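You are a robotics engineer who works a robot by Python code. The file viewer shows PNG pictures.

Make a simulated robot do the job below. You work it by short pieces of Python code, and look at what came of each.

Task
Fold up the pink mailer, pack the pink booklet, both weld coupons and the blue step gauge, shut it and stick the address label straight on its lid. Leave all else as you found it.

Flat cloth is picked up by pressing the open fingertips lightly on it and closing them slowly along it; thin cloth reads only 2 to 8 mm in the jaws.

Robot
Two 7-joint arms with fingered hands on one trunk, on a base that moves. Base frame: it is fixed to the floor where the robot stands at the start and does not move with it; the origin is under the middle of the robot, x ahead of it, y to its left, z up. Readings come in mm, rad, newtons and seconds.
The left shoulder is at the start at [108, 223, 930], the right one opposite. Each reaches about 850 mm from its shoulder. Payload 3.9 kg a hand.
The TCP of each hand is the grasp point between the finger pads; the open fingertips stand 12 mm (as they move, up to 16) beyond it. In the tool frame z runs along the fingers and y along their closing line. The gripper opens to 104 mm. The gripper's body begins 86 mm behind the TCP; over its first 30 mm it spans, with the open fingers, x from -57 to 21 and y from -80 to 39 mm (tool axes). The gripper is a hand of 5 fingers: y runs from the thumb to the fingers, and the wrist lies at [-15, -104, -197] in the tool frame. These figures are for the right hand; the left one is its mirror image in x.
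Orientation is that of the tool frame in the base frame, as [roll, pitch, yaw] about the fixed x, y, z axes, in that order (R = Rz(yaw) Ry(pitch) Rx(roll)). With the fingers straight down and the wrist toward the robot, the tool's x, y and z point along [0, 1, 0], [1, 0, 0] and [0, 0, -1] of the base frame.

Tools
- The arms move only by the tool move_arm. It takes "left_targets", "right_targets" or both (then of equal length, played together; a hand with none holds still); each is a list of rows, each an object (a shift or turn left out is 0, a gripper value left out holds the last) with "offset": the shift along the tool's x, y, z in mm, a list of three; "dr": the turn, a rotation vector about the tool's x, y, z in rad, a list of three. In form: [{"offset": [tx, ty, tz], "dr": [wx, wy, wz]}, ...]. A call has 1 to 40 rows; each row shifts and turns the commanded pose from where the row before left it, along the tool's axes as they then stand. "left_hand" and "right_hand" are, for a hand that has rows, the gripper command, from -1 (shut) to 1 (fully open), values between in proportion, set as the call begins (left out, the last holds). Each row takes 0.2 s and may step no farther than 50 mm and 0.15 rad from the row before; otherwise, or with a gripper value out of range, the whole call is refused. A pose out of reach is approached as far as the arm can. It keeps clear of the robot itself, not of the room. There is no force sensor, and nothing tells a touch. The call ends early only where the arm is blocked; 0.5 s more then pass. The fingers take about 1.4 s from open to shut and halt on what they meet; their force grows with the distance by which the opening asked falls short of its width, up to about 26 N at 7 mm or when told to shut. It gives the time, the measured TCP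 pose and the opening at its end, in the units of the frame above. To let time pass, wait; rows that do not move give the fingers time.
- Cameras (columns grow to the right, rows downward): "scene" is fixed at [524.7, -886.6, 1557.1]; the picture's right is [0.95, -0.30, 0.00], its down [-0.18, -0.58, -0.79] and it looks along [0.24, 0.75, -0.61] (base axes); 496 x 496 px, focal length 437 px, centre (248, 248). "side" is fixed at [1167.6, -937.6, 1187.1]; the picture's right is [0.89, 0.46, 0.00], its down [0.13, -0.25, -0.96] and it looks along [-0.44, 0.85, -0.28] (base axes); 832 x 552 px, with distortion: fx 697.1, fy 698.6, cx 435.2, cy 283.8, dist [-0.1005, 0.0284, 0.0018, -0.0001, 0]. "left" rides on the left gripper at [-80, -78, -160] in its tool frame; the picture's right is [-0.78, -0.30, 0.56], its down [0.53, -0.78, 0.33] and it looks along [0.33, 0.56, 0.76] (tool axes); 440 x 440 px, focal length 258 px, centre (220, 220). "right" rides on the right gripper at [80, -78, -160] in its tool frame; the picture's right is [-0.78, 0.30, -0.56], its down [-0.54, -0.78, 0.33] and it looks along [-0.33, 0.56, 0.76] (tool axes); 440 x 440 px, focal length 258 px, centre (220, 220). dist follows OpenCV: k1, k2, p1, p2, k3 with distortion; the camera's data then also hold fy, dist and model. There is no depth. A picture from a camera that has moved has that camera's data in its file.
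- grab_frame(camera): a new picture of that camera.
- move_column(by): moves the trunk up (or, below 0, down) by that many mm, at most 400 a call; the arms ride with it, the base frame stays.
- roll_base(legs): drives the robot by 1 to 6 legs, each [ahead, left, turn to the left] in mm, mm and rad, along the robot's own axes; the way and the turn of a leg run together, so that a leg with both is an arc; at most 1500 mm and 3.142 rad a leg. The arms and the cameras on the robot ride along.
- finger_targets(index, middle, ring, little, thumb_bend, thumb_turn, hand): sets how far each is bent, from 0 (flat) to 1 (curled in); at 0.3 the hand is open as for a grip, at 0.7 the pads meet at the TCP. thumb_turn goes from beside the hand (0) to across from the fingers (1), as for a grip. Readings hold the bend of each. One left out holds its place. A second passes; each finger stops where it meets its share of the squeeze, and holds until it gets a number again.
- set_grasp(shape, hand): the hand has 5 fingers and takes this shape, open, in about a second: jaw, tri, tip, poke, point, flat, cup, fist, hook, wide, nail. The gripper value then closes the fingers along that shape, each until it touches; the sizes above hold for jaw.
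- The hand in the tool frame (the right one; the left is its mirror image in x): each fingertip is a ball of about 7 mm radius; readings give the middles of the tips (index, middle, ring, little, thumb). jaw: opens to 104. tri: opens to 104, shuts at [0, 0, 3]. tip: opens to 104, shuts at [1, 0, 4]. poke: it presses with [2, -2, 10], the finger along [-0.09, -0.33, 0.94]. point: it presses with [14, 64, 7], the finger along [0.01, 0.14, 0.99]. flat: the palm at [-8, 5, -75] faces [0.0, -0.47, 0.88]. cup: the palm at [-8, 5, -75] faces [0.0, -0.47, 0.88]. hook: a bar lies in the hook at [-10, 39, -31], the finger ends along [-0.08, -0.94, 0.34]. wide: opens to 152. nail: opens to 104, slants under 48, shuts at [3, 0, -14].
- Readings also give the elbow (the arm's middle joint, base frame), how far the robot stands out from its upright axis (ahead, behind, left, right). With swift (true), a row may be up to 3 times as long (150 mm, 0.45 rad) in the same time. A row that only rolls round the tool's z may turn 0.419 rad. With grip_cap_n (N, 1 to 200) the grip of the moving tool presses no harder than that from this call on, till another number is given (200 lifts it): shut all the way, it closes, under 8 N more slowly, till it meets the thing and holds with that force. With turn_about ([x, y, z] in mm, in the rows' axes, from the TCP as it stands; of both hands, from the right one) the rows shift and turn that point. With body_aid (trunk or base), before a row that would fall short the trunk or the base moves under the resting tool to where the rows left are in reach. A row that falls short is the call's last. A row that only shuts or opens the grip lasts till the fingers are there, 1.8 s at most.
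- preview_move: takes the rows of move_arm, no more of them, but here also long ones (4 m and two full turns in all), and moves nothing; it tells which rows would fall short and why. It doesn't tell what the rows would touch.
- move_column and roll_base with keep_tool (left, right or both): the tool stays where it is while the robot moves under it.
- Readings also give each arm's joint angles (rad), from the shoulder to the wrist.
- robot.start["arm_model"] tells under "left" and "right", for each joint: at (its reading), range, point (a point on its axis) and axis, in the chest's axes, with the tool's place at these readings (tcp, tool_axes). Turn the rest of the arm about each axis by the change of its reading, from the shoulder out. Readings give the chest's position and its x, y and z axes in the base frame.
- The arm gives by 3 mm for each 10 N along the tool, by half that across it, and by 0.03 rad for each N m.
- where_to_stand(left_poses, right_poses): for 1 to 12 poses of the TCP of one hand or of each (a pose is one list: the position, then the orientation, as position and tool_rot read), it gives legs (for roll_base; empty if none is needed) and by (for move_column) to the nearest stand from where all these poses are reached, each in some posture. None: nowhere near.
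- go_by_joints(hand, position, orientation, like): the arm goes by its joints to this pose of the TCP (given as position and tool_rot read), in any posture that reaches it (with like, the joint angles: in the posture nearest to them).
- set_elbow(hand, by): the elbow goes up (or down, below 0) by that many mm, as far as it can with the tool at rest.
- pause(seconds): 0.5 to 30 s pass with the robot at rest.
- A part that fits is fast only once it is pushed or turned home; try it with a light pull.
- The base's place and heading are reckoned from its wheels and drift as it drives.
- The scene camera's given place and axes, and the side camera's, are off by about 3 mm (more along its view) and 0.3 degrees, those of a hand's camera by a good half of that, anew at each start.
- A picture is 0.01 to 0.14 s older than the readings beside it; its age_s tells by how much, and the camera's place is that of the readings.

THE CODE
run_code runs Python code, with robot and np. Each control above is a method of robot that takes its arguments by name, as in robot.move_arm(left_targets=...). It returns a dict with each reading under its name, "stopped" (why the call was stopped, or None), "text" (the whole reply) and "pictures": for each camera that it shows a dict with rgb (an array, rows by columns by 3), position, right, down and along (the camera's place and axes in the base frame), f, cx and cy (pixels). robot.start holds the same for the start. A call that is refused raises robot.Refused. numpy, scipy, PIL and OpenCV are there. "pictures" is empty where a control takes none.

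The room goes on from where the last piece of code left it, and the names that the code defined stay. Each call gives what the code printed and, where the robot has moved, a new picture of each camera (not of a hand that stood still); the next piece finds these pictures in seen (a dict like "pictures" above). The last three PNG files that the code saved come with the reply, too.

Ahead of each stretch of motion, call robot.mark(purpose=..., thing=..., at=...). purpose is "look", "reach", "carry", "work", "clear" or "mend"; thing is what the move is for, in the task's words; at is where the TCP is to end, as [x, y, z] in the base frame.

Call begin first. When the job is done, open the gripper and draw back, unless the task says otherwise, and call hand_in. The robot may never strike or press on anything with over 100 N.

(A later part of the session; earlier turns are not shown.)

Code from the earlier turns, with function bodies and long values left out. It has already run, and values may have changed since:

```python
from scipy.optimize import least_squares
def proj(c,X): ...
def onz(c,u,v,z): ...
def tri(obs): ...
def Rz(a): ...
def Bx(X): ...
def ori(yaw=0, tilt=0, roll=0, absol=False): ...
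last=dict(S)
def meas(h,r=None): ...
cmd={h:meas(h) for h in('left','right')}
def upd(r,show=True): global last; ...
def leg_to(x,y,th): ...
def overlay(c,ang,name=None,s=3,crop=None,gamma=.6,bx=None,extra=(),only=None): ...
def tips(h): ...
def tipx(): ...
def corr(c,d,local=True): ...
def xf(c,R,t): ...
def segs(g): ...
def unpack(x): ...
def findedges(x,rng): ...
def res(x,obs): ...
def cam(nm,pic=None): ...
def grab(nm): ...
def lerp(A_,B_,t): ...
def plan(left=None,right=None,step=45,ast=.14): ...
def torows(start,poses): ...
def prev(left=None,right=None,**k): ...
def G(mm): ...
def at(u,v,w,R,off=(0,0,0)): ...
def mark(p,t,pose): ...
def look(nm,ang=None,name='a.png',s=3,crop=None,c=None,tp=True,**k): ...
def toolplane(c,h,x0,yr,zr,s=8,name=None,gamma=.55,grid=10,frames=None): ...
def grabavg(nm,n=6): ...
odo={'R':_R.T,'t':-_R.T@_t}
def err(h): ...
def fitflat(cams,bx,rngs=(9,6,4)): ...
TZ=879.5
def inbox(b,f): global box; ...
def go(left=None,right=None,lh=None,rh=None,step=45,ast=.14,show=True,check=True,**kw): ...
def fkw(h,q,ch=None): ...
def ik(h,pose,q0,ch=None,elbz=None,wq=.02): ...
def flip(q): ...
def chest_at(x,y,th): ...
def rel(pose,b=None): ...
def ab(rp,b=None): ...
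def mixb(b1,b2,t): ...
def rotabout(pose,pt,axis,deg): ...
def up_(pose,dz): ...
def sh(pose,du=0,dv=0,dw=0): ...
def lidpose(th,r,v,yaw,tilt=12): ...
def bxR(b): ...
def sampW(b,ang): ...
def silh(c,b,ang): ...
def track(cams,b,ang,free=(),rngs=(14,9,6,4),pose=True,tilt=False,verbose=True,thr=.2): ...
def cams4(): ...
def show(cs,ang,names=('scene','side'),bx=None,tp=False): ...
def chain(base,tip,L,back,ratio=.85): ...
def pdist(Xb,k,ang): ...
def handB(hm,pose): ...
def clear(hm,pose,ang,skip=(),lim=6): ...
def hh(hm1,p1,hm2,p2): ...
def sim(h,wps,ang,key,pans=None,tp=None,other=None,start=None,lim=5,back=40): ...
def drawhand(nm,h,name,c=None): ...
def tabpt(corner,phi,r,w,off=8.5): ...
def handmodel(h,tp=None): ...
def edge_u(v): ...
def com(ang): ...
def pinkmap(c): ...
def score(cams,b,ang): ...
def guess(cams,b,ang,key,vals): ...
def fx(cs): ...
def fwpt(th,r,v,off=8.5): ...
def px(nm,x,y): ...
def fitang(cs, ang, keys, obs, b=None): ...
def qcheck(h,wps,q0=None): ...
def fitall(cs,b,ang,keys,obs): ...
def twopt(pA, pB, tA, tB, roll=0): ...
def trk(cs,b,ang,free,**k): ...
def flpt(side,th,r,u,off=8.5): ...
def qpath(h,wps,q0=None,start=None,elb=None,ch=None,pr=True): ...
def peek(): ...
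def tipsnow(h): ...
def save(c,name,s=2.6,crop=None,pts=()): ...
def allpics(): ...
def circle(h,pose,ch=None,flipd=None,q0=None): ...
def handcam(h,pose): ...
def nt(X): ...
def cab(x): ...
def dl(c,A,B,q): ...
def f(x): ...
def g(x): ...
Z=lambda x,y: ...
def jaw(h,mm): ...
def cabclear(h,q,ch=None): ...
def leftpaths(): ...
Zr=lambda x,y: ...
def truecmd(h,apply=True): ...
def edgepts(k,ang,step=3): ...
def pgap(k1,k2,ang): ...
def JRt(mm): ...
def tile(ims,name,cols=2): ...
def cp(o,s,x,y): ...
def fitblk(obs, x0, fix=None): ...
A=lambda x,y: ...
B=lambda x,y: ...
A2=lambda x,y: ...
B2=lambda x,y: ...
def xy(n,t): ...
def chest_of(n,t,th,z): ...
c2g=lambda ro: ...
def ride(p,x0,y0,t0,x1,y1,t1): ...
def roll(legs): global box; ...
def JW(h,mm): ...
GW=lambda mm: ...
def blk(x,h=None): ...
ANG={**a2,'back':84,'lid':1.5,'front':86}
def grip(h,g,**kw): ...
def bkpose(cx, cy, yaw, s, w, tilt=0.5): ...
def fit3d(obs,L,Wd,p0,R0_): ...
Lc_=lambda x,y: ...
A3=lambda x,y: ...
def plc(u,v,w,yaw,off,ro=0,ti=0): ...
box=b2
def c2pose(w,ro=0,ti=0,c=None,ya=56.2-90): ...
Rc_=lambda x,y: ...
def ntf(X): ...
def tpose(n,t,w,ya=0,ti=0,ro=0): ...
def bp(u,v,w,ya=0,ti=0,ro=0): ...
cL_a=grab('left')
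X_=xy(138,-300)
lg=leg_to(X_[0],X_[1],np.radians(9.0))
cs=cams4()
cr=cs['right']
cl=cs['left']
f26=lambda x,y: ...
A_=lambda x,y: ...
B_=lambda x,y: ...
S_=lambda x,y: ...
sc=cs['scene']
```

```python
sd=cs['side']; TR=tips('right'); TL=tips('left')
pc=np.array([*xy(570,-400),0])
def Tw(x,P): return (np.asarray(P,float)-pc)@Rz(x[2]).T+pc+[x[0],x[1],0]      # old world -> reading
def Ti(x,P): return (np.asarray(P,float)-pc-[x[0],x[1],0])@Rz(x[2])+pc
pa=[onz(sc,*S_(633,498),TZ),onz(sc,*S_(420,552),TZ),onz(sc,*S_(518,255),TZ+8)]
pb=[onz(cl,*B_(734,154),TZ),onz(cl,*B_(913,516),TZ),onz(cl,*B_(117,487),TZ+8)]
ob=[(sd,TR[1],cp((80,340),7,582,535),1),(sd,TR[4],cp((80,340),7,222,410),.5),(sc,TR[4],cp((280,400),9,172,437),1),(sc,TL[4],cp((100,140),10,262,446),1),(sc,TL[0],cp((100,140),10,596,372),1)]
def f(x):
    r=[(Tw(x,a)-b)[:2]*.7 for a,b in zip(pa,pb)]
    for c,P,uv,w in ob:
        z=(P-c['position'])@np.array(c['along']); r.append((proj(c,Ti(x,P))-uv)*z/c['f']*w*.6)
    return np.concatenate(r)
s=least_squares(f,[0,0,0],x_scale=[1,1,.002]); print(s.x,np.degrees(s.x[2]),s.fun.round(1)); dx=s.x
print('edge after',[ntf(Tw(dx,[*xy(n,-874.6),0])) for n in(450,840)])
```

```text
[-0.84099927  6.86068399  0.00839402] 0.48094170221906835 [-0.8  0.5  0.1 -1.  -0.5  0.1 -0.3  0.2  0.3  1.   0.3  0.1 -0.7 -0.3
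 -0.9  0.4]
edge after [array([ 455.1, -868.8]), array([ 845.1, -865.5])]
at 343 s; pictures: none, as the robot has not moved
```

```python
dx=np.array([-0.8,6.0,0.0080])
Rd=Rz(dx[2]); td=pc+[dx[0],dx[1],0]-Rd@pc
odo={'R':Rd@odo['R'],'t':Rd@odo['t']+td}
box=dict(box); box['o']=Rd@box['o']+td; box['a']=box['a']+dx[2]; print(box)
print(Bx(cmd['right'][0]),np.degrees(box['a']))
wpc=[bp(5,-300,110,0,3),bp(-6,-240,135,0,5),bp(-12,-170,140,0,6),bp(-10,-100,138,0,6),bp(-4,-48,125,0,6),bp(-1,-39,90,0,4),bp(0,-39,55,0,2),bp(0,-39,26,0,1)]
qpath('right',wpc)
hm=handmodel('right')
cpn=np.array([[x,y,3+x*np.sin(np.radians(14))] for x in np.linspace(-19,81,11) for y in(-25,0,22)])
hm2=(np.concatenate([hm[0],cpn]),np.concatenate([hm[1],np.full(len(cpn),4.)]),np.concatenate([hm[2],['coupon']*len(cpn)]))
for P in plan(right=wpc,step=25)['right']: 
    c_=clear(hm2,P,ANG,lim=14)
    if c_: print(Bx(P[0]).round(0),c_)
prev(right=wpc);
```

```text
{'o': array([ 661.18844477, -239.38441846,  879.49975486]), 'a': np.float64(0.1646087074800139), 'roll': np.float64(-3.43068072233159e-07), 'pitch': np.float64(3.757343873093309e-07)}
[  10.51032693 -361.923986     61.72746682] 9.431384209708343
0 [ 0.48  1.13 -0.21  2.1   0.96 -1.41  0.56] elb [ 394. -749. 1059.] j4 0.41 e0
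1 [ 0.63  0.98 -0.28  2.24  0.86 -1.62  0.68] elb [ 430. -718. 1036.] j4 0.27 e0
2 [ 0.75  0.76 -0.42  2.32  0.7  -1.83  0.79] elb [ 475. -661. 1009.] j6 0.17 e0
3 [ 0.84  0.53 -0.58  2.3   0.52 -1.98  0.85] elb [ 511. -591.  993.] j6 0.03 e0
4 [ 0.86  0.38 -0.7   2.24  0.39 -2.01  0.89] elb [ 522. -543.  983.] j6 0.00 e0
5 [ 0.81  0.39 -0.75  2.19  0.35 -1.94  0.9 ] elb [ 510. -544.  969.] j6 0.07 e0
6 [ 0.75  0.41 -0.78  2.15  0.33 -1.86  0.91] elb [ 496. -553.  958.] j6 0.15 e0
7 [ 0.7   0.43 -0.81  2.12  0.3  -1.79  0.92] elb [ 485. -560.  949.] j6 0.22 e0
[ -0. -39.  40.] {'base': (11.3, 'coupon'), 'table': (13.3, 'coupon')}
[ -0. -39.  26.] {'base': (-3.0, 'coupon'), 'table': (-1.0, 'coupon')}
13 rows: every row is in reach
right fingertips at the last pose, as now bent (base frame): [[690.0, -265.0, 900.0], [693.0, -282.0, 900.0], [664.0, -304.0, 970.0], [665.0, -316.0, 975.0], [634.0, -284.0, 900.0]]
at 343 s; pictures: scene, side
```

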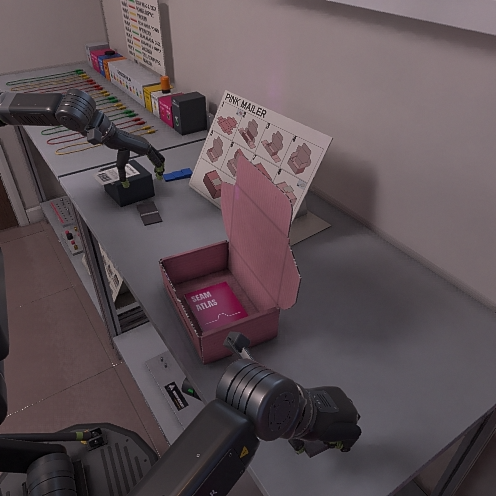

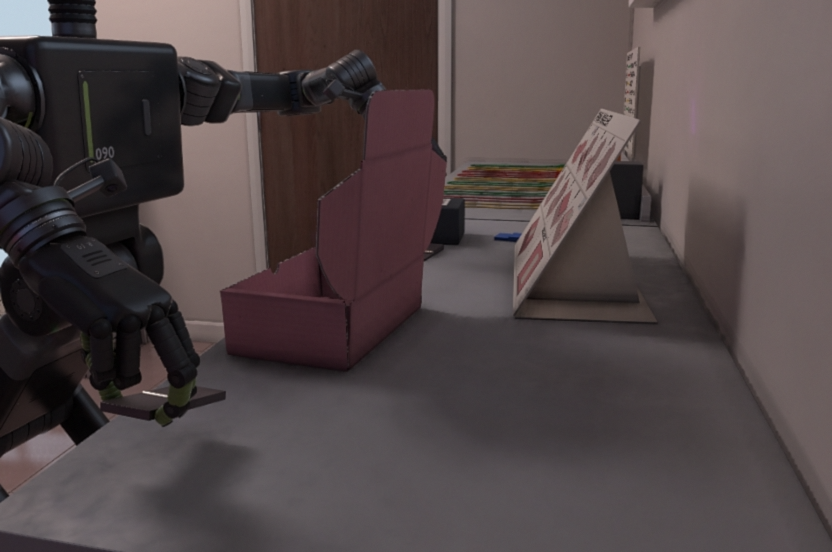

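```python
mark('carry','weld coupon',wpc[-1])
go(right=wpc[:5],step=45)
cs={k:grab(k) for k in('right','scene','side')}
show(cs,ANG,('right','scene'),tp=True)
```

```text
t 346.2 stopped: None
left box [-34.2 385.7 132.4] err(box) [ 0.9  1.8 -1.1] rot 0.3 w 71.6 q [ 1.02  1.5  -0.87  2.3   1.12 -1.16  0.82] elb [ 192.  300. 1168.]
right box [ -7.4 -47.7 123.5] err(box) [-3.4  0.3 -1.5] rot 0.6 w 37.7 q [ 1.09  0.57 -0.97  2.26  0.61 -1.88  1.16] elb [ 545. -592. 1052.]
at 346 s; pictures: scene, right, side, a.png, b.png
```

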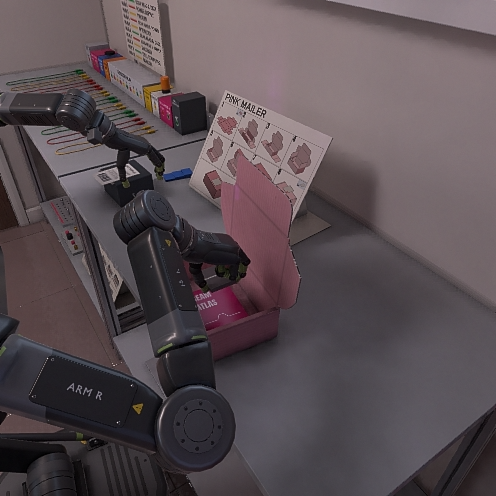

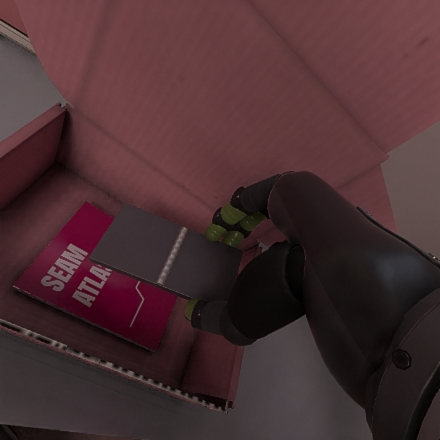

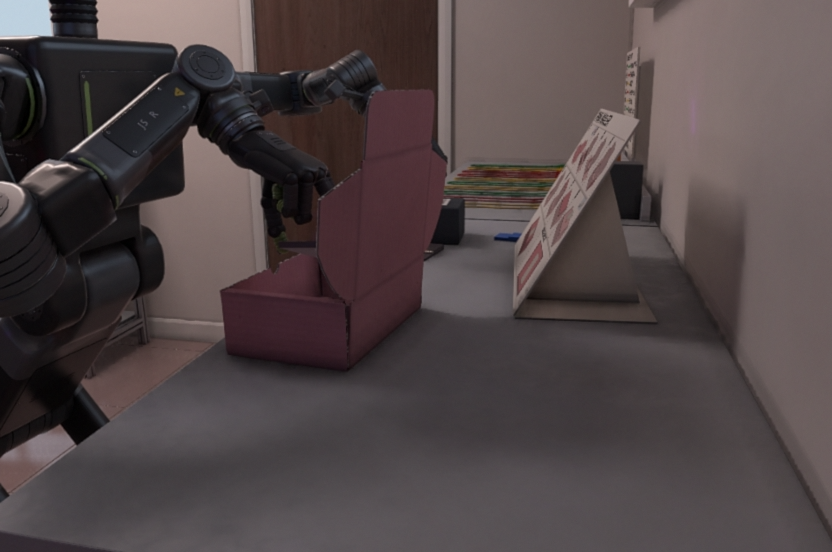

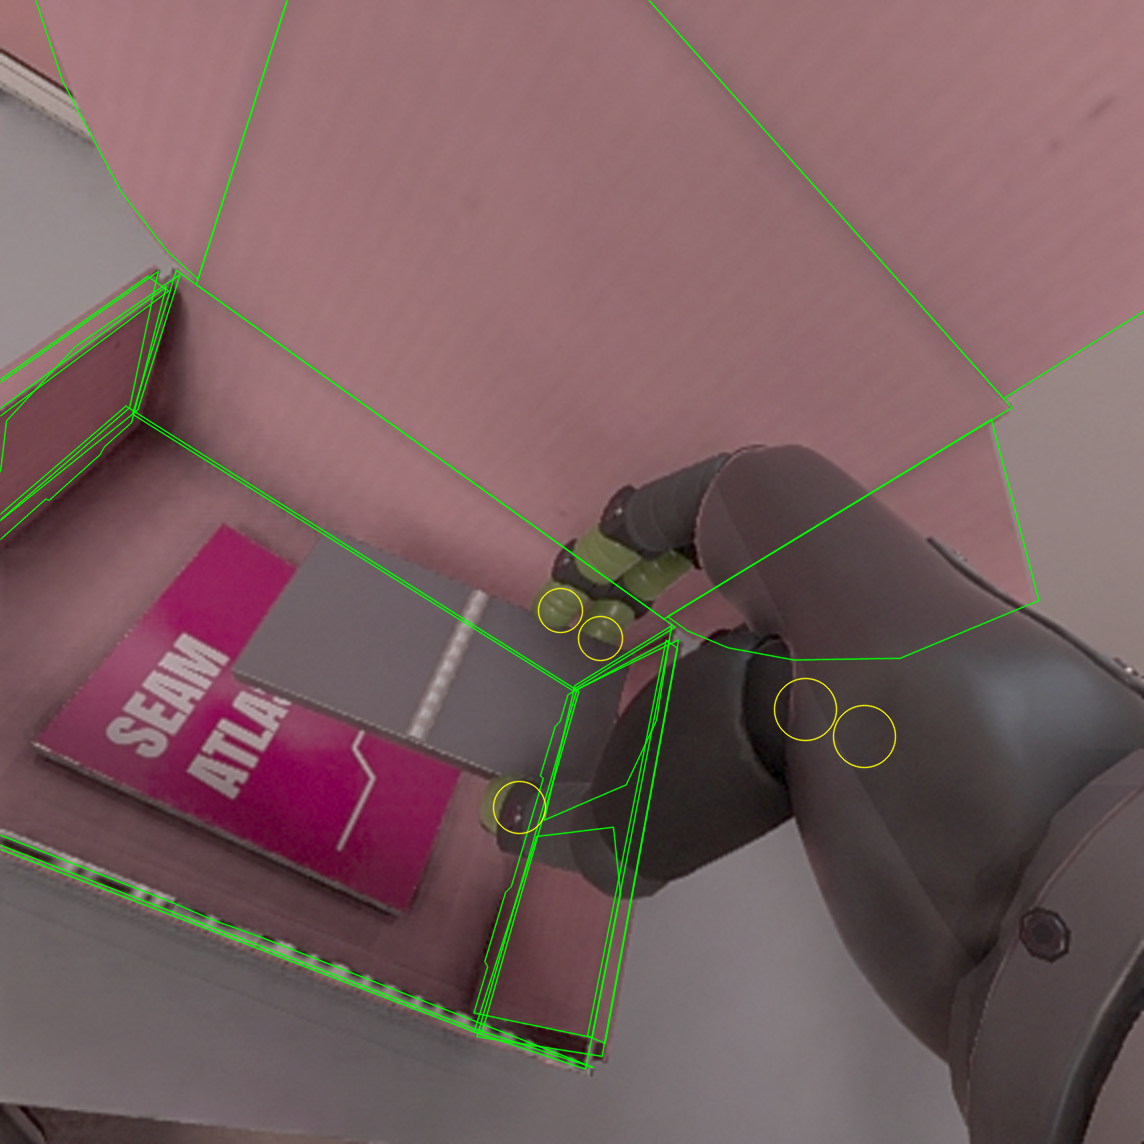

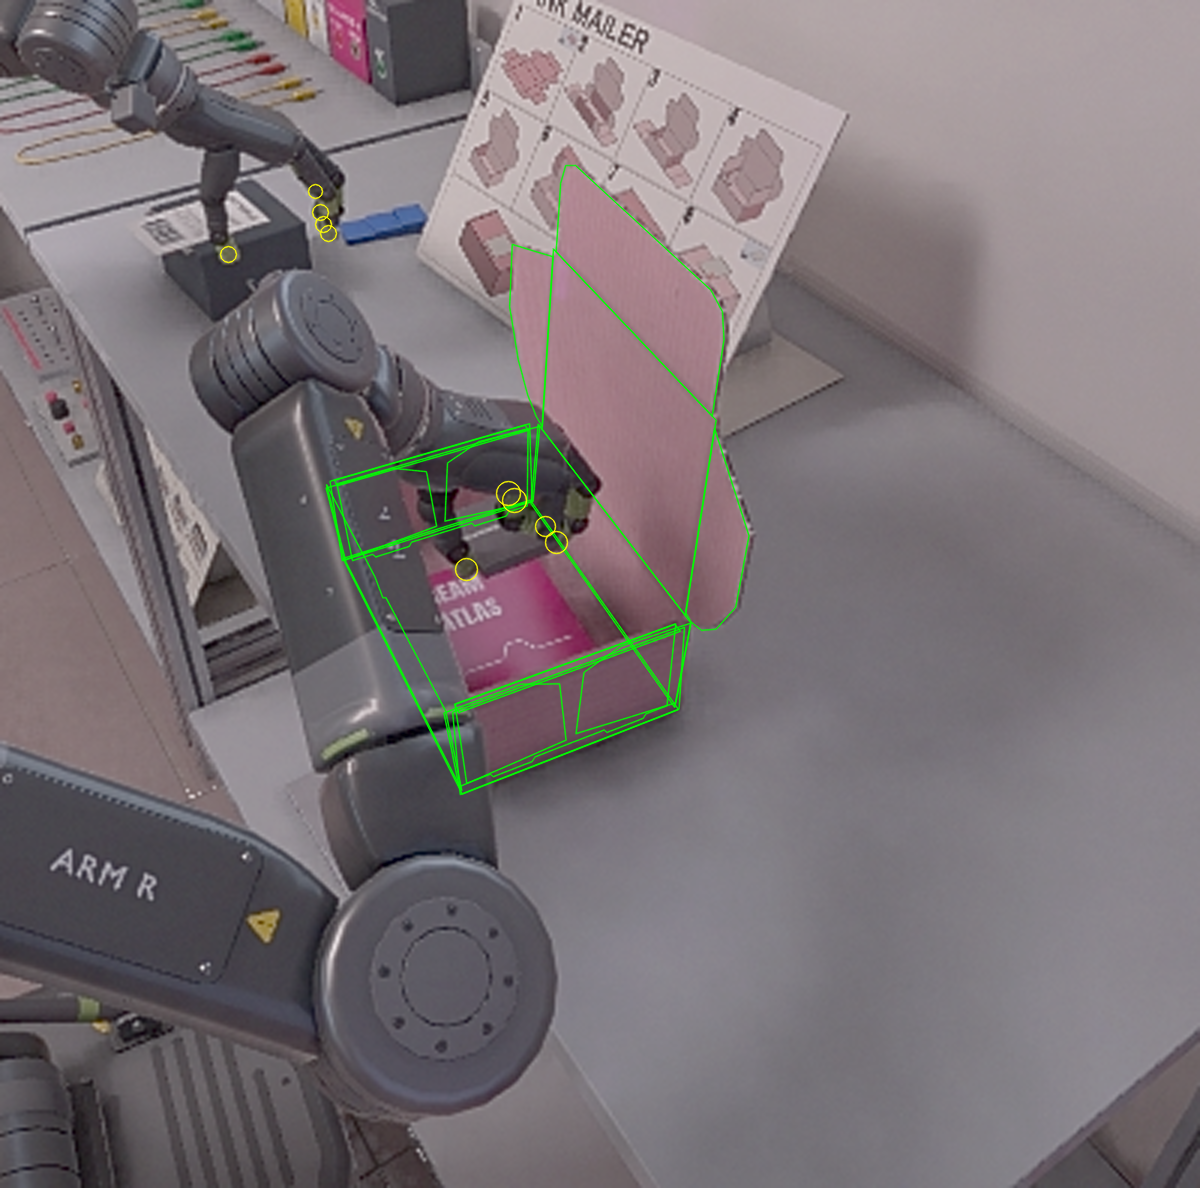

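```python
go(right=[bp(-1,-39,90,0,4),bp(0,-38,55,0,2),bp(0,-38,34,0,1),bp(0,-38,24,0,1)],step=36)
print(Bx(tips('right')).round(1))
mark('clear','weld coupon',bp(-10,-60,140,0,6))
r=grip('right',G(62))
cs={k:grab(k) for k in('right','scene')}
show(cs,None,('right',),tp=True)
```

```text
t 347.6 stopped: None
left box [-34.4 385.9 133.5] err(box) [0.8 2.1 0. ] rot 0.2 w 71.6 q [ 1.02  1.5  -0.87  2.3   1.12 -1.16  0.82] elb [ 192.  300. 1168.]
right box [ -3.5 -36.8  25.2] err(box) [-3.5  1.2  1.2] rot 0.6 w 37.6 q [ 0.93  0.58 -1.09  2.14  0.48 -1.68  1.17] elb [ 522. -596. 1008.]
[[ 23.2 -27.9  21.7]
 [ 23.3 -44.3  21.4]
 [ -8.3 -61.3  90.3]
 [ -9.4 -74.2  95.9]
 [-35.8 -36.4  22.1]]
t 349.4 stopped: None
left box [-34.2 386.  133.2] err(box) [ 1.   2.1 -0.3] rot 0.3 w 71.6 q [ 1.02  1.5  -0.87  2.31  1.12 -1.16  0.82] elb [ 192.  300. 1168.]
right box [ -3.1 -37.5  24.8] err(box) [-3.1  0.5  0.8] rot 0.6 w 63.7 q [ 0.93  0.58 -1.09  2.14  0.48 -1.68  1.17] elb [ 522. -596. 1008.]
[[34.6, -27.6, 21.5], [34.6, -45.7, 21.8], [-11.3, -62.4, 80.4], [-11.3, -73.6, 86.5], [-44.5, -38.4, 22.0]] [0.46, 0.46, 0.95, 0.96, 0.45, 0.99]
at 349 s; pictures: scene, right, side, a.png
```

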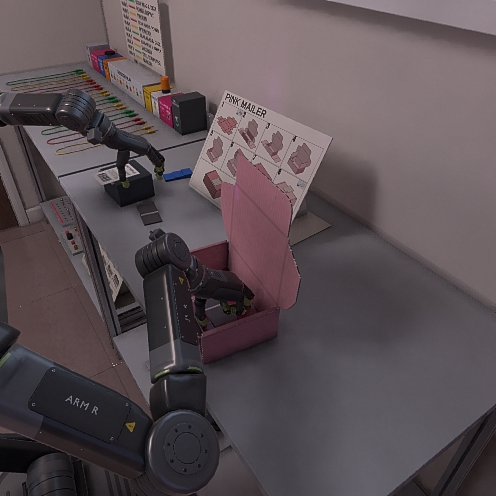

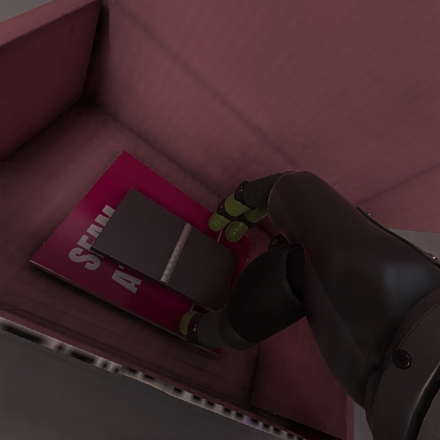

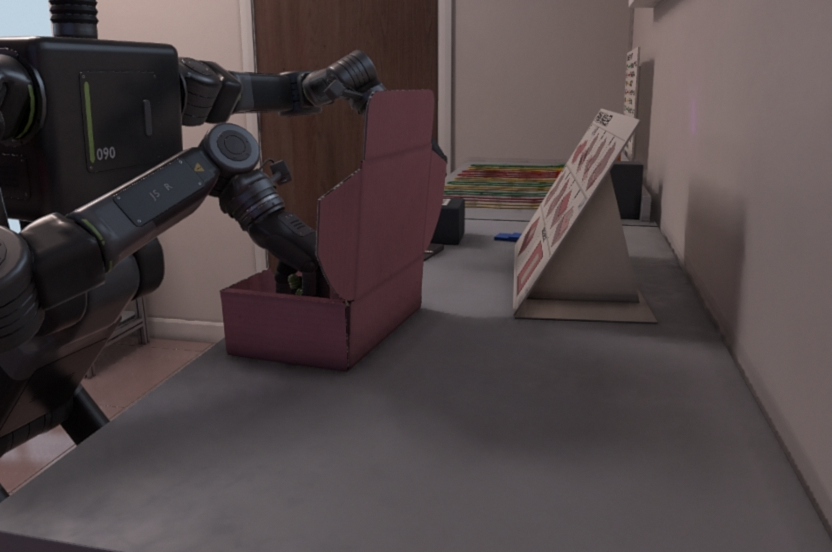

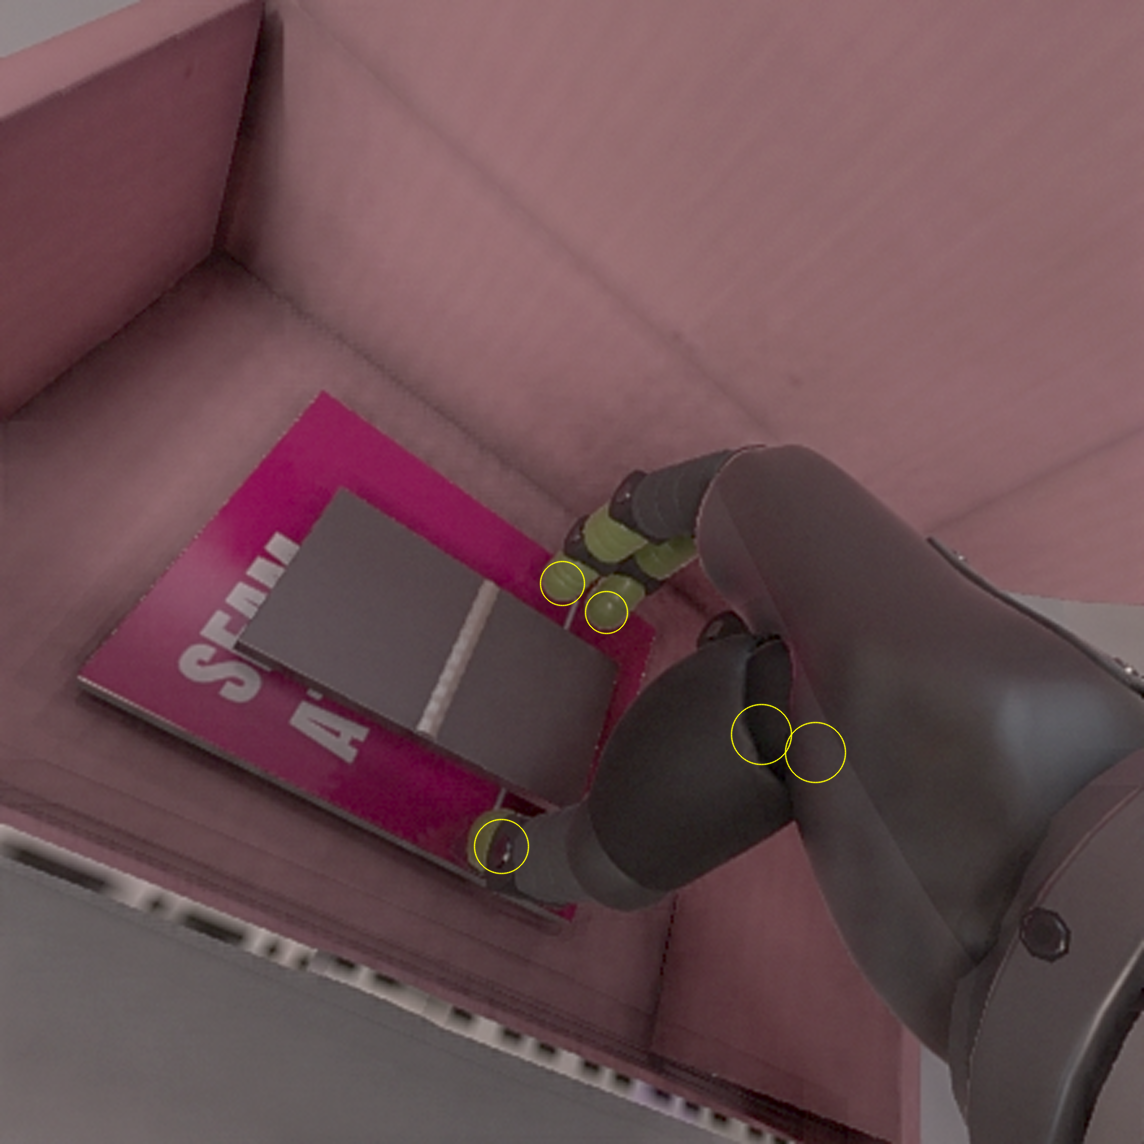

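```python
e0=(onz(cl,*B_(724,152),TZ+4)+onz(cl,*B_(903,512),TZ+4))/2
ax1=onz(cl,*B_(117,487),TZ+8)-onz(cl,*B_(724,152),TZ+4); ax1[2]=0; print(np.linalg.norm(ax1)); ax1/=np.linalg.norm(ax1)
ya1=np.degrees(np.arctan2(ax1[1],ax1[0]))-90; print(ya1)
def c1pose(w,s=60,dy=0,ti=1.0,ro=0,dya=0):
    R=ori(ya1+dya,ti,ro,absol=True); p=e0+ax1*s+np.array([ax1[1],-ax1[0],0])*dy; p[2]=TZ+w; return p,R
scn=grab('scene')
d1=onz(scn,*S_(135,324),TZ); d2=onz(scn,*S_(539,185),TZ)
print('dispenser side in tool frame',((np.array([d1,d2])-c1pose(12)[0])@c1pose(12)[1]).round(0), ((onz(cl,*f26(598,1005),TZ)-c1pose(12)[0])@c1pose(12)[1]).round(0))
mark('reach','weld coupon',c1pose(11))
r=robot.set_grasp(shape='tri',hand='left'); upd(r,False)
wr_=[bp(-2,-40,70,0,3),bp(-6,-48,122,0,6),bp(-16,-120,140,0,6),bp(-25,-250,150,0,6)]
wl_=[c1pose(105,35,-8,3),c1pose(75,52,-2,2),c1pose(55,58,0,1.5),c1pose(34)]
qpath('left',wl_)
go(right=wr_,left=wl_,lh=G(62))
cl2=grab('left')
print(last['left_fingertips'],(tips('left')[:,2]-TZ).round(1))
overlay(cl2,None,'a.png',5,(130,170,330,370),extra=tipx())
```

```text
100.89145121704674
6.863996038870724
dispenser side in tool frame [[ 59. -65.  11.]
 [ 84.  39.  13.]] [ 60. -64.  11.]
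0 [ 0.96  1.54 -0.93  2.25  1.08 -1.05  0.79] elb [ 178.  301. 1172.] j4 0.27 e0
1 [ 0.91  1.54 -0.98  2.18  1.05 -0.96  0.76] elb [ 178.  301. 1170.] j4 0.33 e0
2 [ 0.88  1.53 -1.01  2.15  1.02 -0.92  0.76] elb [ 180.  301. 1167.] j4 0.36 e0
3 [ 0.85  1.52 -1.04  2.13  0.97 -0.88  0.77] elb [ 183.  301. 1162.] j4 0.39 e0
t 353.4 stopped: None
left box [-21.2 437.2  34. ] err(box) [1.2 2.3 0. ] rot 0.1 w 61.7 q [ 0.82  1.52 -1.02  2.12  0.97 -0.86  0.77] elb [ 182.  297. 1167.]
right box [ -25.  -251.3  147.9] err(box) [-0.  -1.3 -2.1] rot 0.7 w 61.4 q [ 0.82  1.31 -0.58  2.3   1.01 -1.36  0.85] elb [ 397. -766. 1126.]
[[-9.4, 37.9, 3.5], [7.3, 38.2, 3.8], [24.8, -6.6, -55.2], [36.1, -7.9, -60.9], [-0.8, -39.5, 2.5]] [31.1 30.8 89.1 94.8 30.9]
at 353 s; pictures: scene, right, left, side, a.png
```

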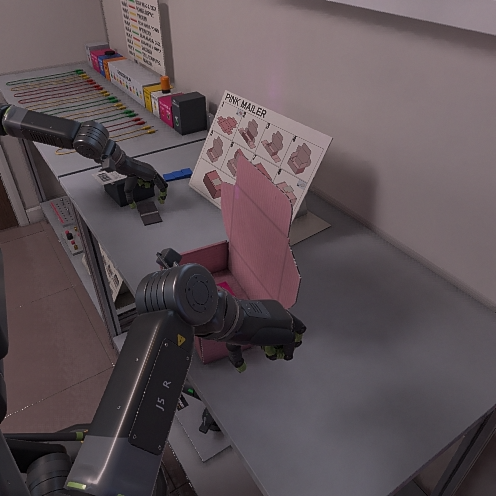

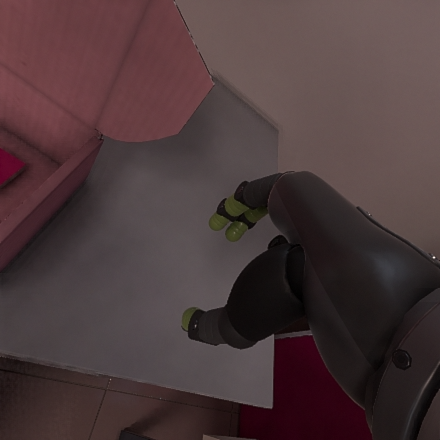

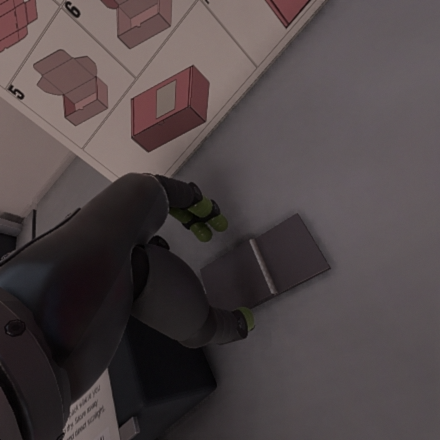

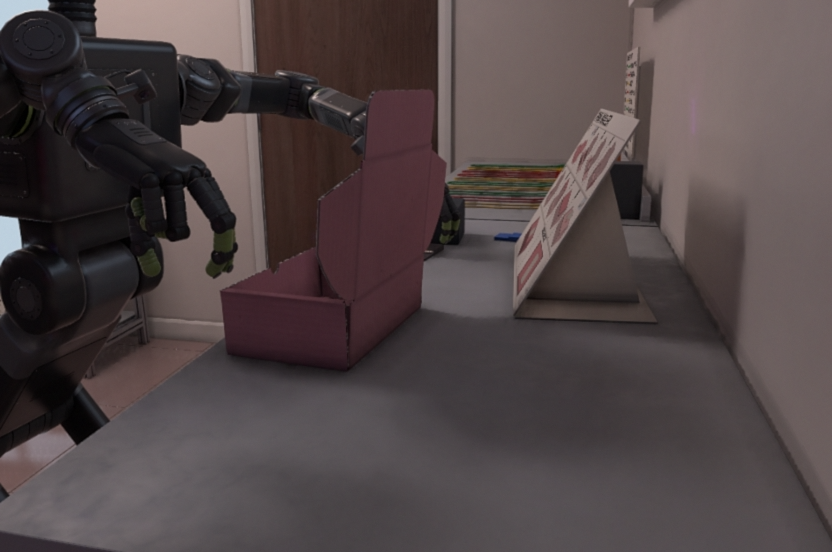

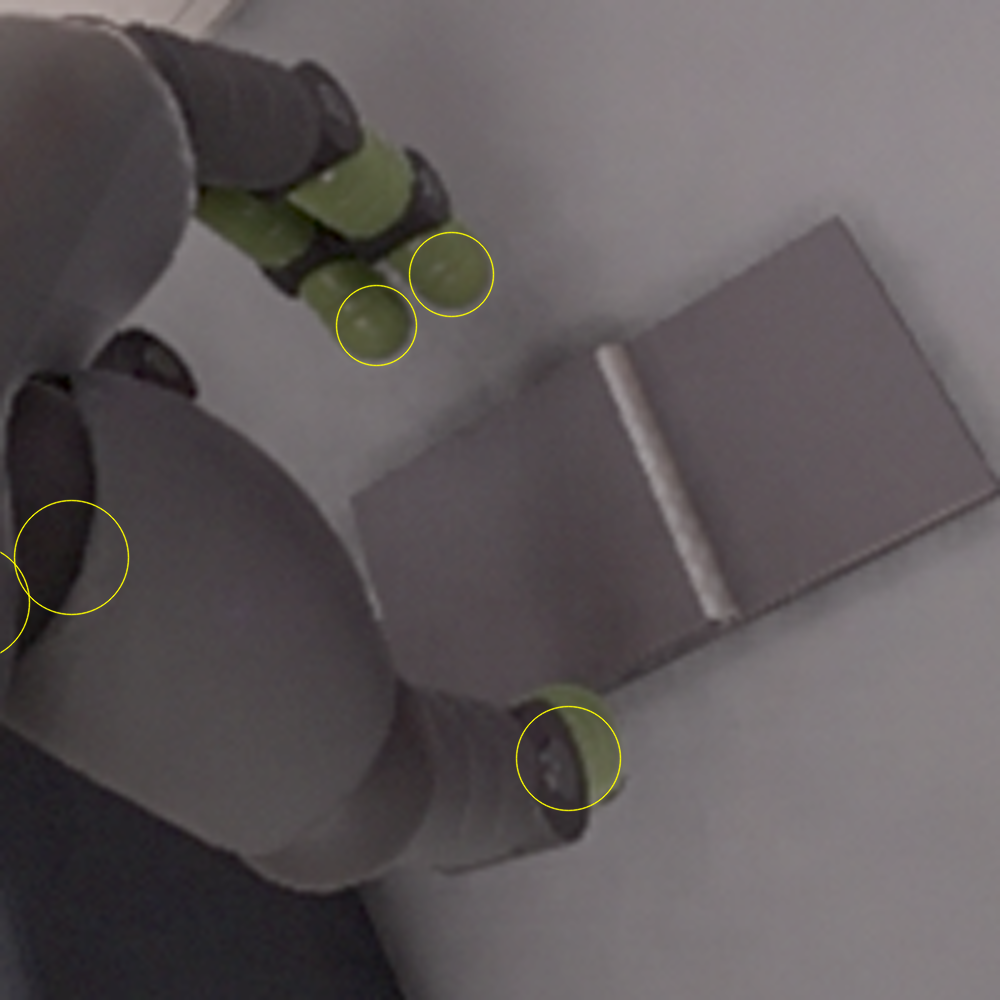

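```python
L5=lambda x,y:cp((130,170),5,x,y)
p,R=meas('left')
P_=np.array([onz(cl2,*L5(*uv),TZ+z) for uv,z in [((835,216),4),((993,482),4),((608,348),8),((718,617),8),((351,497),8)]])
print(((P_-p)@R).round(1)); print(((P_-cmd['left'][0])@R).round(1))
print(tri([(cl2,*L5(351,497)),(cl,*B_(117,487))]),tri([(cl2,*L5(835,216)),(cl,*B_(724,152))]),tri([(cl2,*L5(608,348)),(cl,*B_(441,305))]),tri([(cl2,*L5(718,617)),(cl,*B_(573,658))]))
```

```text
[[-64.7  23.5  30.3]
 [-64.3 -25.6  29.5]
 [-21.7  22.8  26.3]
 [-20.6 -25.7  25.6]
 [ 35.8  24.8  26.4]]
[[-62.3  24.5  30.3]
 [-62.  -24.5  29.6]
 [-19.4  23.9  26.4]
 [-18.2 -24.7  25.6]
 [ 38.2  25.9  26.4]]
(array([584.1, 221.2, 897.8]), [1.3, 1.3]) (array([595.2, 125.9, 893.6]), [0.6, 0.6]) (array([588.4, 165.7, 900.1]), [1.1, 1.1]) (array([538.6, 154.1, 917.6]), [0.5, 0.5])
at 353 s; pictures: none, as the robot has not moved
```

```python
g1=c1pose(9.5,56,-.5,ti=.8)
go(left=[c1pose(20,56.5,-.5,ti=.8),c1pose(13,56,-.5,ti=.8),g1],lh=G(58))
print(last['left_fingertips'],(tips('left')[:,2]-TZ).round(1))
r=grip('left',-1,grip_cap_n=14)
print(last['left_fingertips'],(tips('left')[:,2]-TZ).round(1))
cl3=grab('left')
overlay(cl3,None,'a.png',5,(130,170,330,370),extra=tipx())
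```

```text
t 354.4 stopped: None
left box [-23.2 429.9  13.2] err(box) [-0.1 -1.   3.7] rot 0.1 w 57.2 q [ 0.79  1.5  -1.05  2.11  0.89 -0.83  0.82] elb [ 187.  302. 1154.]
right box [ -25.5 -251.7  148.1] err(box) [-0.5 -1.7 -1.9] rot 0.7 w 61.4 q [ 0.82  1.31 -0.58  2.3   1.01 -1.36  0.85] elb [ 397. -766. 1126.]
[[-9.2, 36.4, 3.2], [9.0, 36.5, 4.8], [24.7, -8.1, -56.3], [35.8, -8.1, -62.2], [0.2, -37.0, 2.5]] [10.6  9.  69.4 75.3 10.1]
t 355.5 stopped: None
left box [-23.3 431.4  12.5] err(box) [-0.2  0.6  3. ] rot 0.2 w 44.8 q [ 0.79  1.5  -1.05  2.11  0.9  -0.84  0.81] elb [ 191.  299. 1158.]
right box [ -24.4 -251.1  148.7] err(box) [ 0.6 -1.1 -1.3] rot 0.7 w 61.4 q [ 0.82  1.31 -0.58  2.3   1.01 -1.36  0.85] elb [ 397. -766. 1126.]
[[3.3, 422.1, 8.9], [4.0, 438.6, 8.2], [-30.1, 456.9, 69.8], [-30.0, 468.0, 75.5], [-57.1, 433.4, 9.6]] [0.54, 0.54, 0.96, 0.97, 0.51, 1.0]
[[-8.2, 26.9, 3.9], [8.3, 26.9, 4.6], [25.1, -7.3, -57.4], [36.2, -7.6, -63.1], [0.5, -33.9, 2.5]] [ 8.9  8.2 69.8 75.5  9.6]
at 356 s; pictures: scene, left, side, a.png
```

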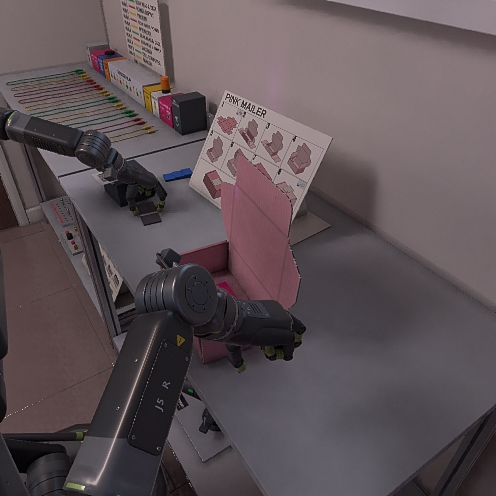

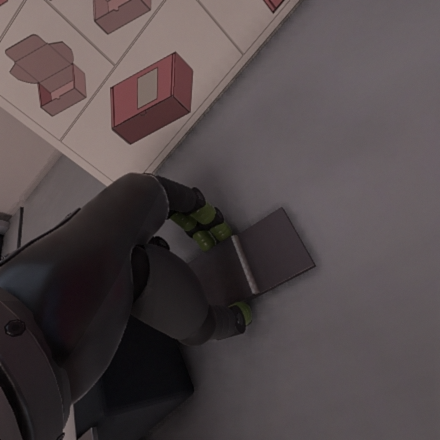

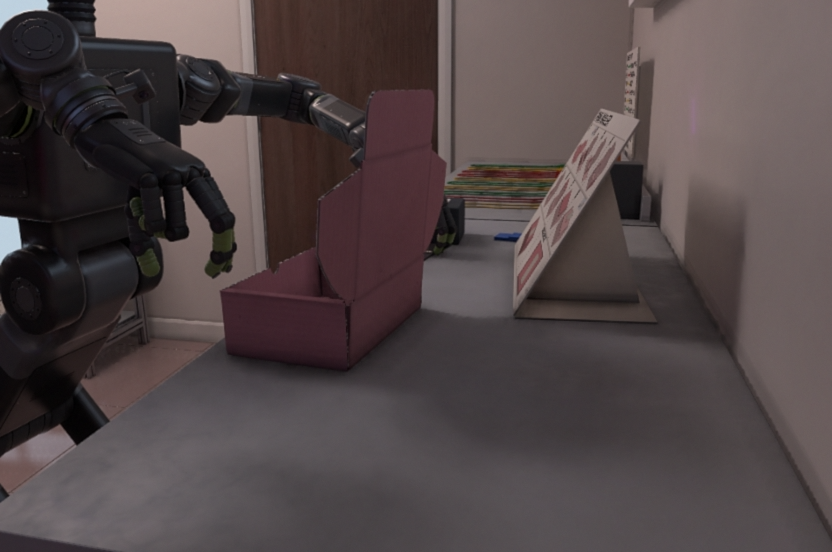

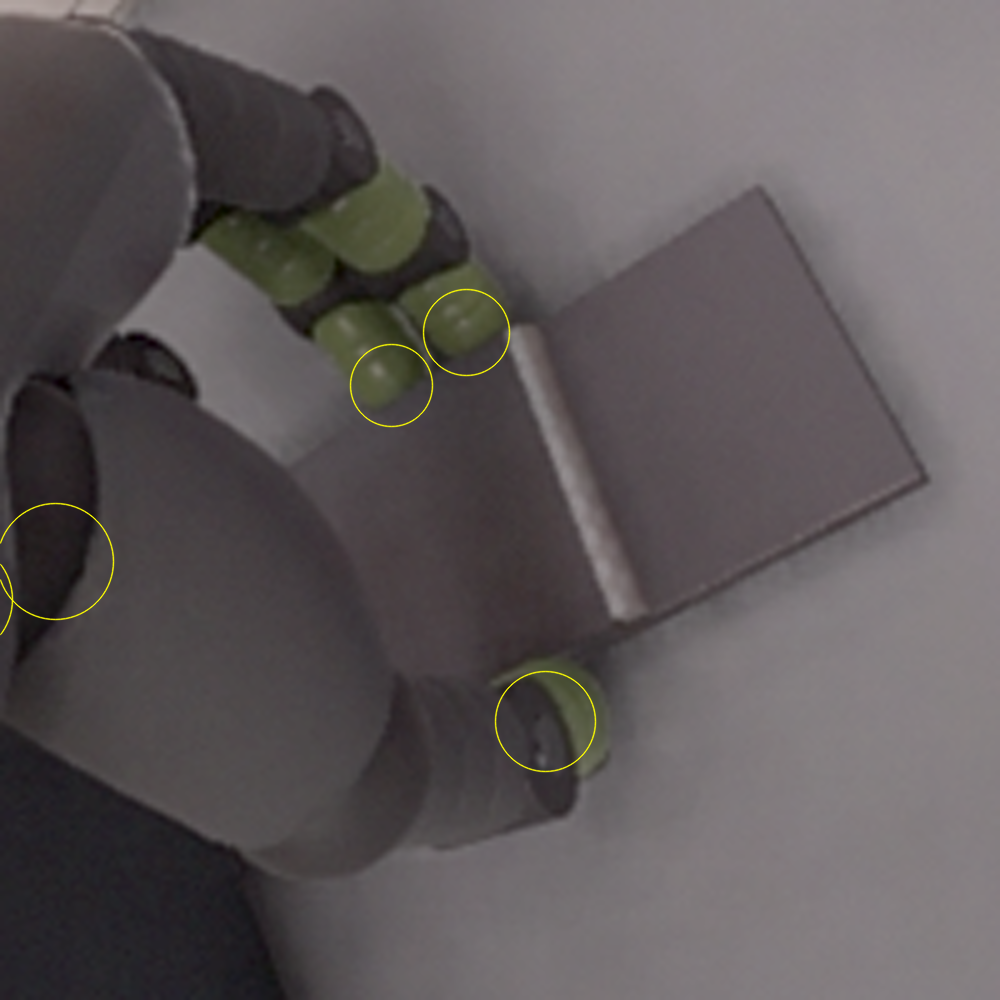

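```python
mark('carry','weld coupon',bp(0,10,31))
go(left=[up_(g1,6),up_(g1,13),sh(g1,0,-6,21),sh(g1,0,-22,27)])
print(last['left_fingertips'],(tips('left')[:,2]-TZ).round(1))
cl4=grab('left')
overlay(cl4,None,'a.png',5,(130,170,330,370),extra=tipx())
overlay(grab('side'),None,'b.png',10,(400,180,500,280))
```

```text
t 357.5 stopped: None
left box [-22.9 408.6  35.1] err(box) [ 0.1 -0.3 -1.4] rot 0.2 w 43.8 q [ 0.83  1.47 -1.    2.18  0.91 -0.95  0.85] elb [ 197.  299. 1155.]
right box [ -24.8 -250.3  147.4] err(box) [ 0.2 -0.3 -2.6] rot 0.7 w 61.4 q [ 0.82  1.31 -0.58  2.3   1.01 -1.36  0.85] elb [ 397. -767. 1126.]
[[-8.2, 26.9, 3.9], [9.3, 26.8, 3.6], [24.6, -4.3, -66.1], [36.7, -6.3, -70.5], [1.1, -33.1, 2.9]] [ 31.6  31.9 101.1 105.5  31.7]
at 358 s; pictures: scene, left, side, a.png, b.png
```

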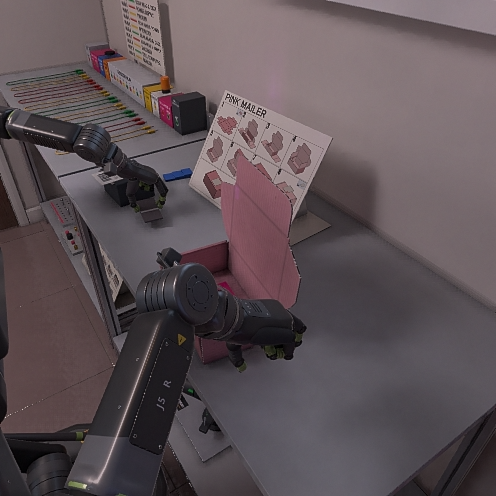

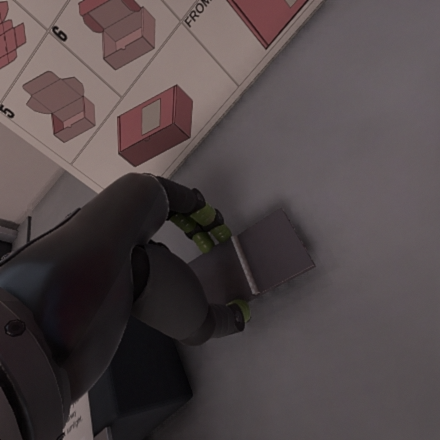

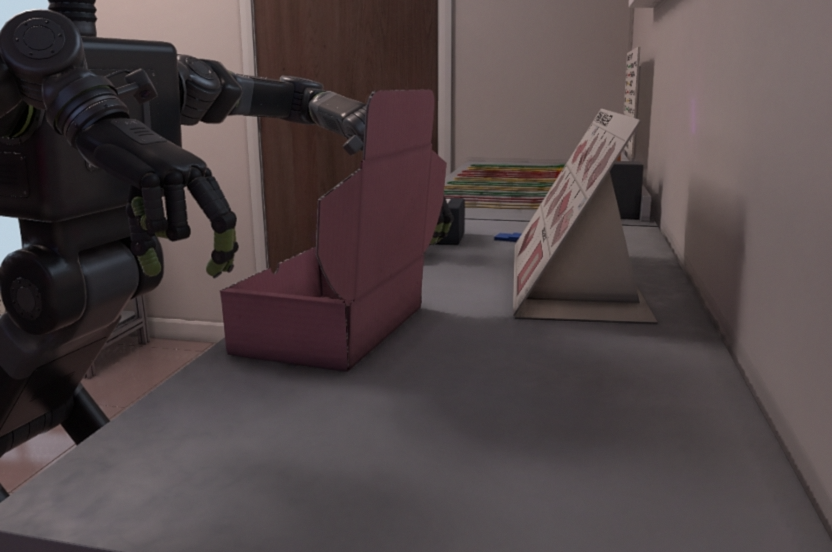

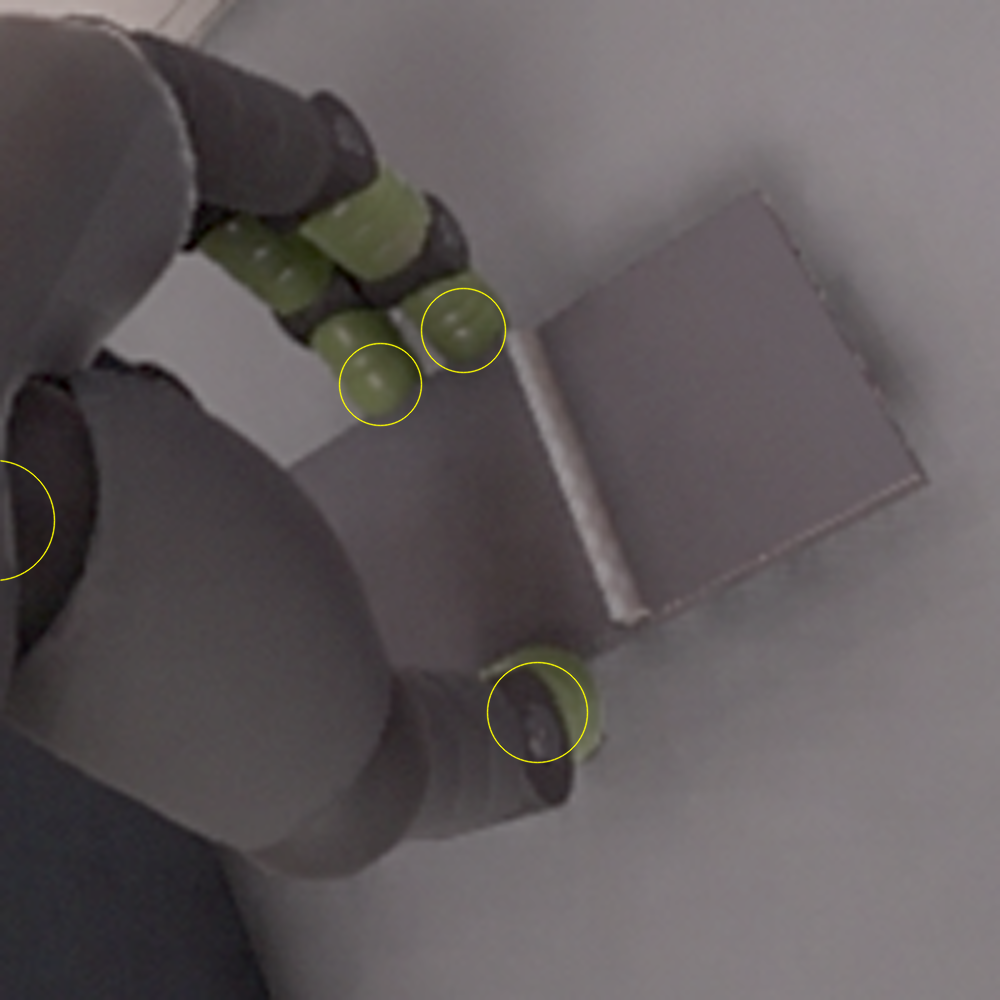

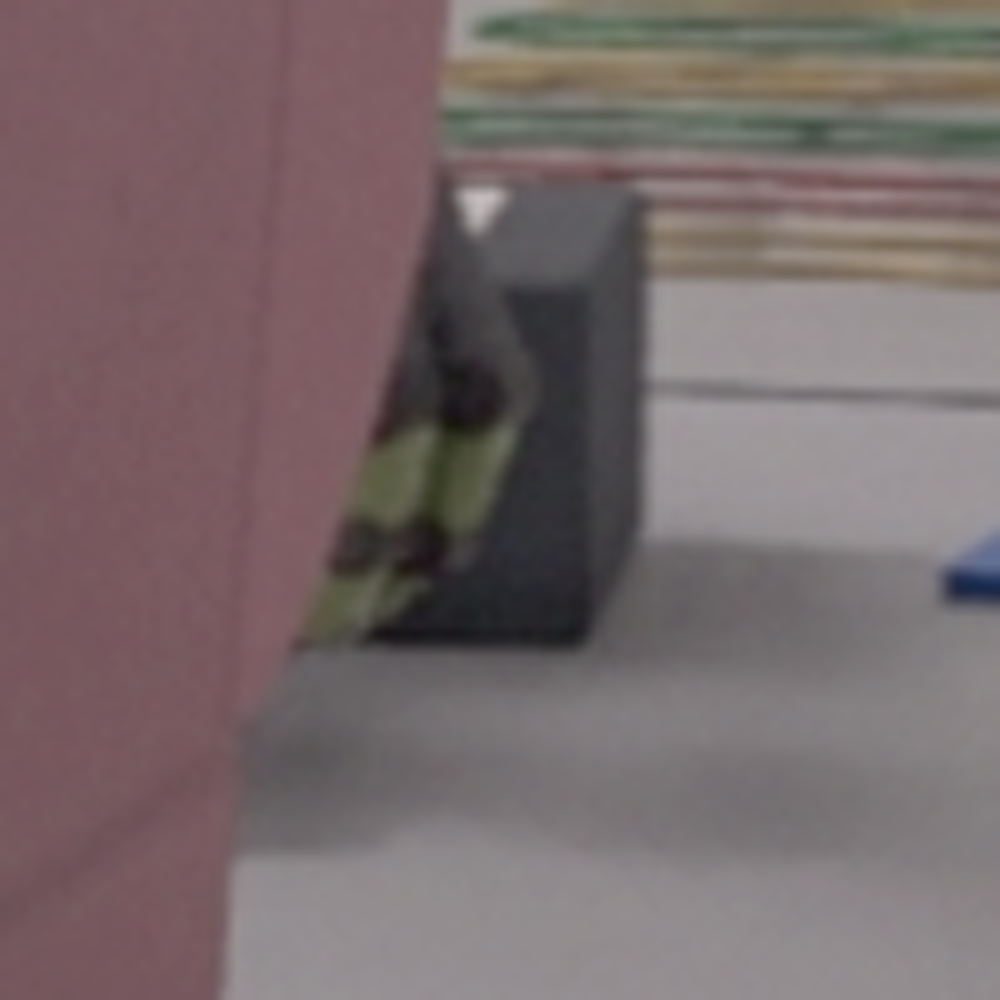

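```python
wl_=[bp(-18,330,70,-1,2),bp(-12,255,105,0,3),bp(-8,180,114,0,4),bp(-6,100,114,0,4),bp(-4,35,108,0,4),bp(-3,8,80,0,3),bp(-3,3,48,0,1.5),bp(-3,2,32,0,.8)]
qpath('left',wl_)
hmL=handmodel('left')
for P in plan(left=wl_,step=25)['left']: 
    c_=clear(hmL,P,ANG,lim=12)
    if c_: print(Bx(P[0]).round(0),c_)
go(left=wl_,step=45)
print(last['left_fingertips'],Bx(tips('left')).round(1))
cl5=grab('left')
overlay(cl5,None,'a.png',2.6,None,extra=tipx())
```

```text
0 [ 0.93  1.23 -0.95  2.28  0.83 -1.3   1.01] elb [ 257.  288. 1112.] j4 0.23 e0
1 [ 1.04  0.94 -0.95  2.3   0.77 -1.63  1.12] elb [ 341.  251. 1082.] j4 0.21 e0
2 [ 1.11  0.66 -1.01  2.26  0.67 -1.82  1.21] elb [ 411.  194. 1062.] j6 0.19 e0
3 [ 1.15  0.39 -1.09  2.13  0.57 -1.93  1.28] elb [ 463.  122. 1054.] j6 0.08 e0
4 [ 1.17  0.2  -1.16  1.98  0.5  -1.95  1.32] elb [ 488.   62. 1052.] j6 0.06 e0
5 [ 1.14  0.13 -1.21  1.9   0.45 -1.9   1.34] elb [ 489.   41. 1041.] j6 0.11 e0
6 [ 1.1   0.13 -1.25  1.85  0.43 -1.84  1.35] elb [ 482.   41. 1028.] j6 0.17 e0
7 [ 1.08  0.14 -1.27  1.83  0.42 -1.81  1.36] elb [ 479.   41. 1022.] j6 0.20 e0
t 360.6 stopped: None
left box [ 0.6  1.3 30.9] err(box) [ 3.6 -0.7 -1.1] rot 0.5 w 43.6 q [ 1.29  0.18 -1.48  1.84  0.61 -1.71  1.56] elb [ 505.   57. 1081.]
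right box [ -23.5 -251.8  146.9] err(box) [ 1.5 -1.8 -3.1] rot 0.6 w 61.4 q [ 0.83  1.31 -0.58  2.3   1.02 -1.38  0.85] elb [ 398. -767. 1122.]
[[-8.2, 26.9, 3.9], [9.3, 26.8, 3.6], [24.6, -4.3, -66.1], [36.7, -6.3, -70.5], [1.1, -33.1, 2.9]] [[ 27.7  -6.7  27.5]
 [ 27.4  10.8  27.8]
 [ -5.1  25.7  97. ]
 [ -7.3  37.8 101.3]
 [-32.4   2.2  27.4]]
at 361 s; pictures: scene, left, side, a.png
```

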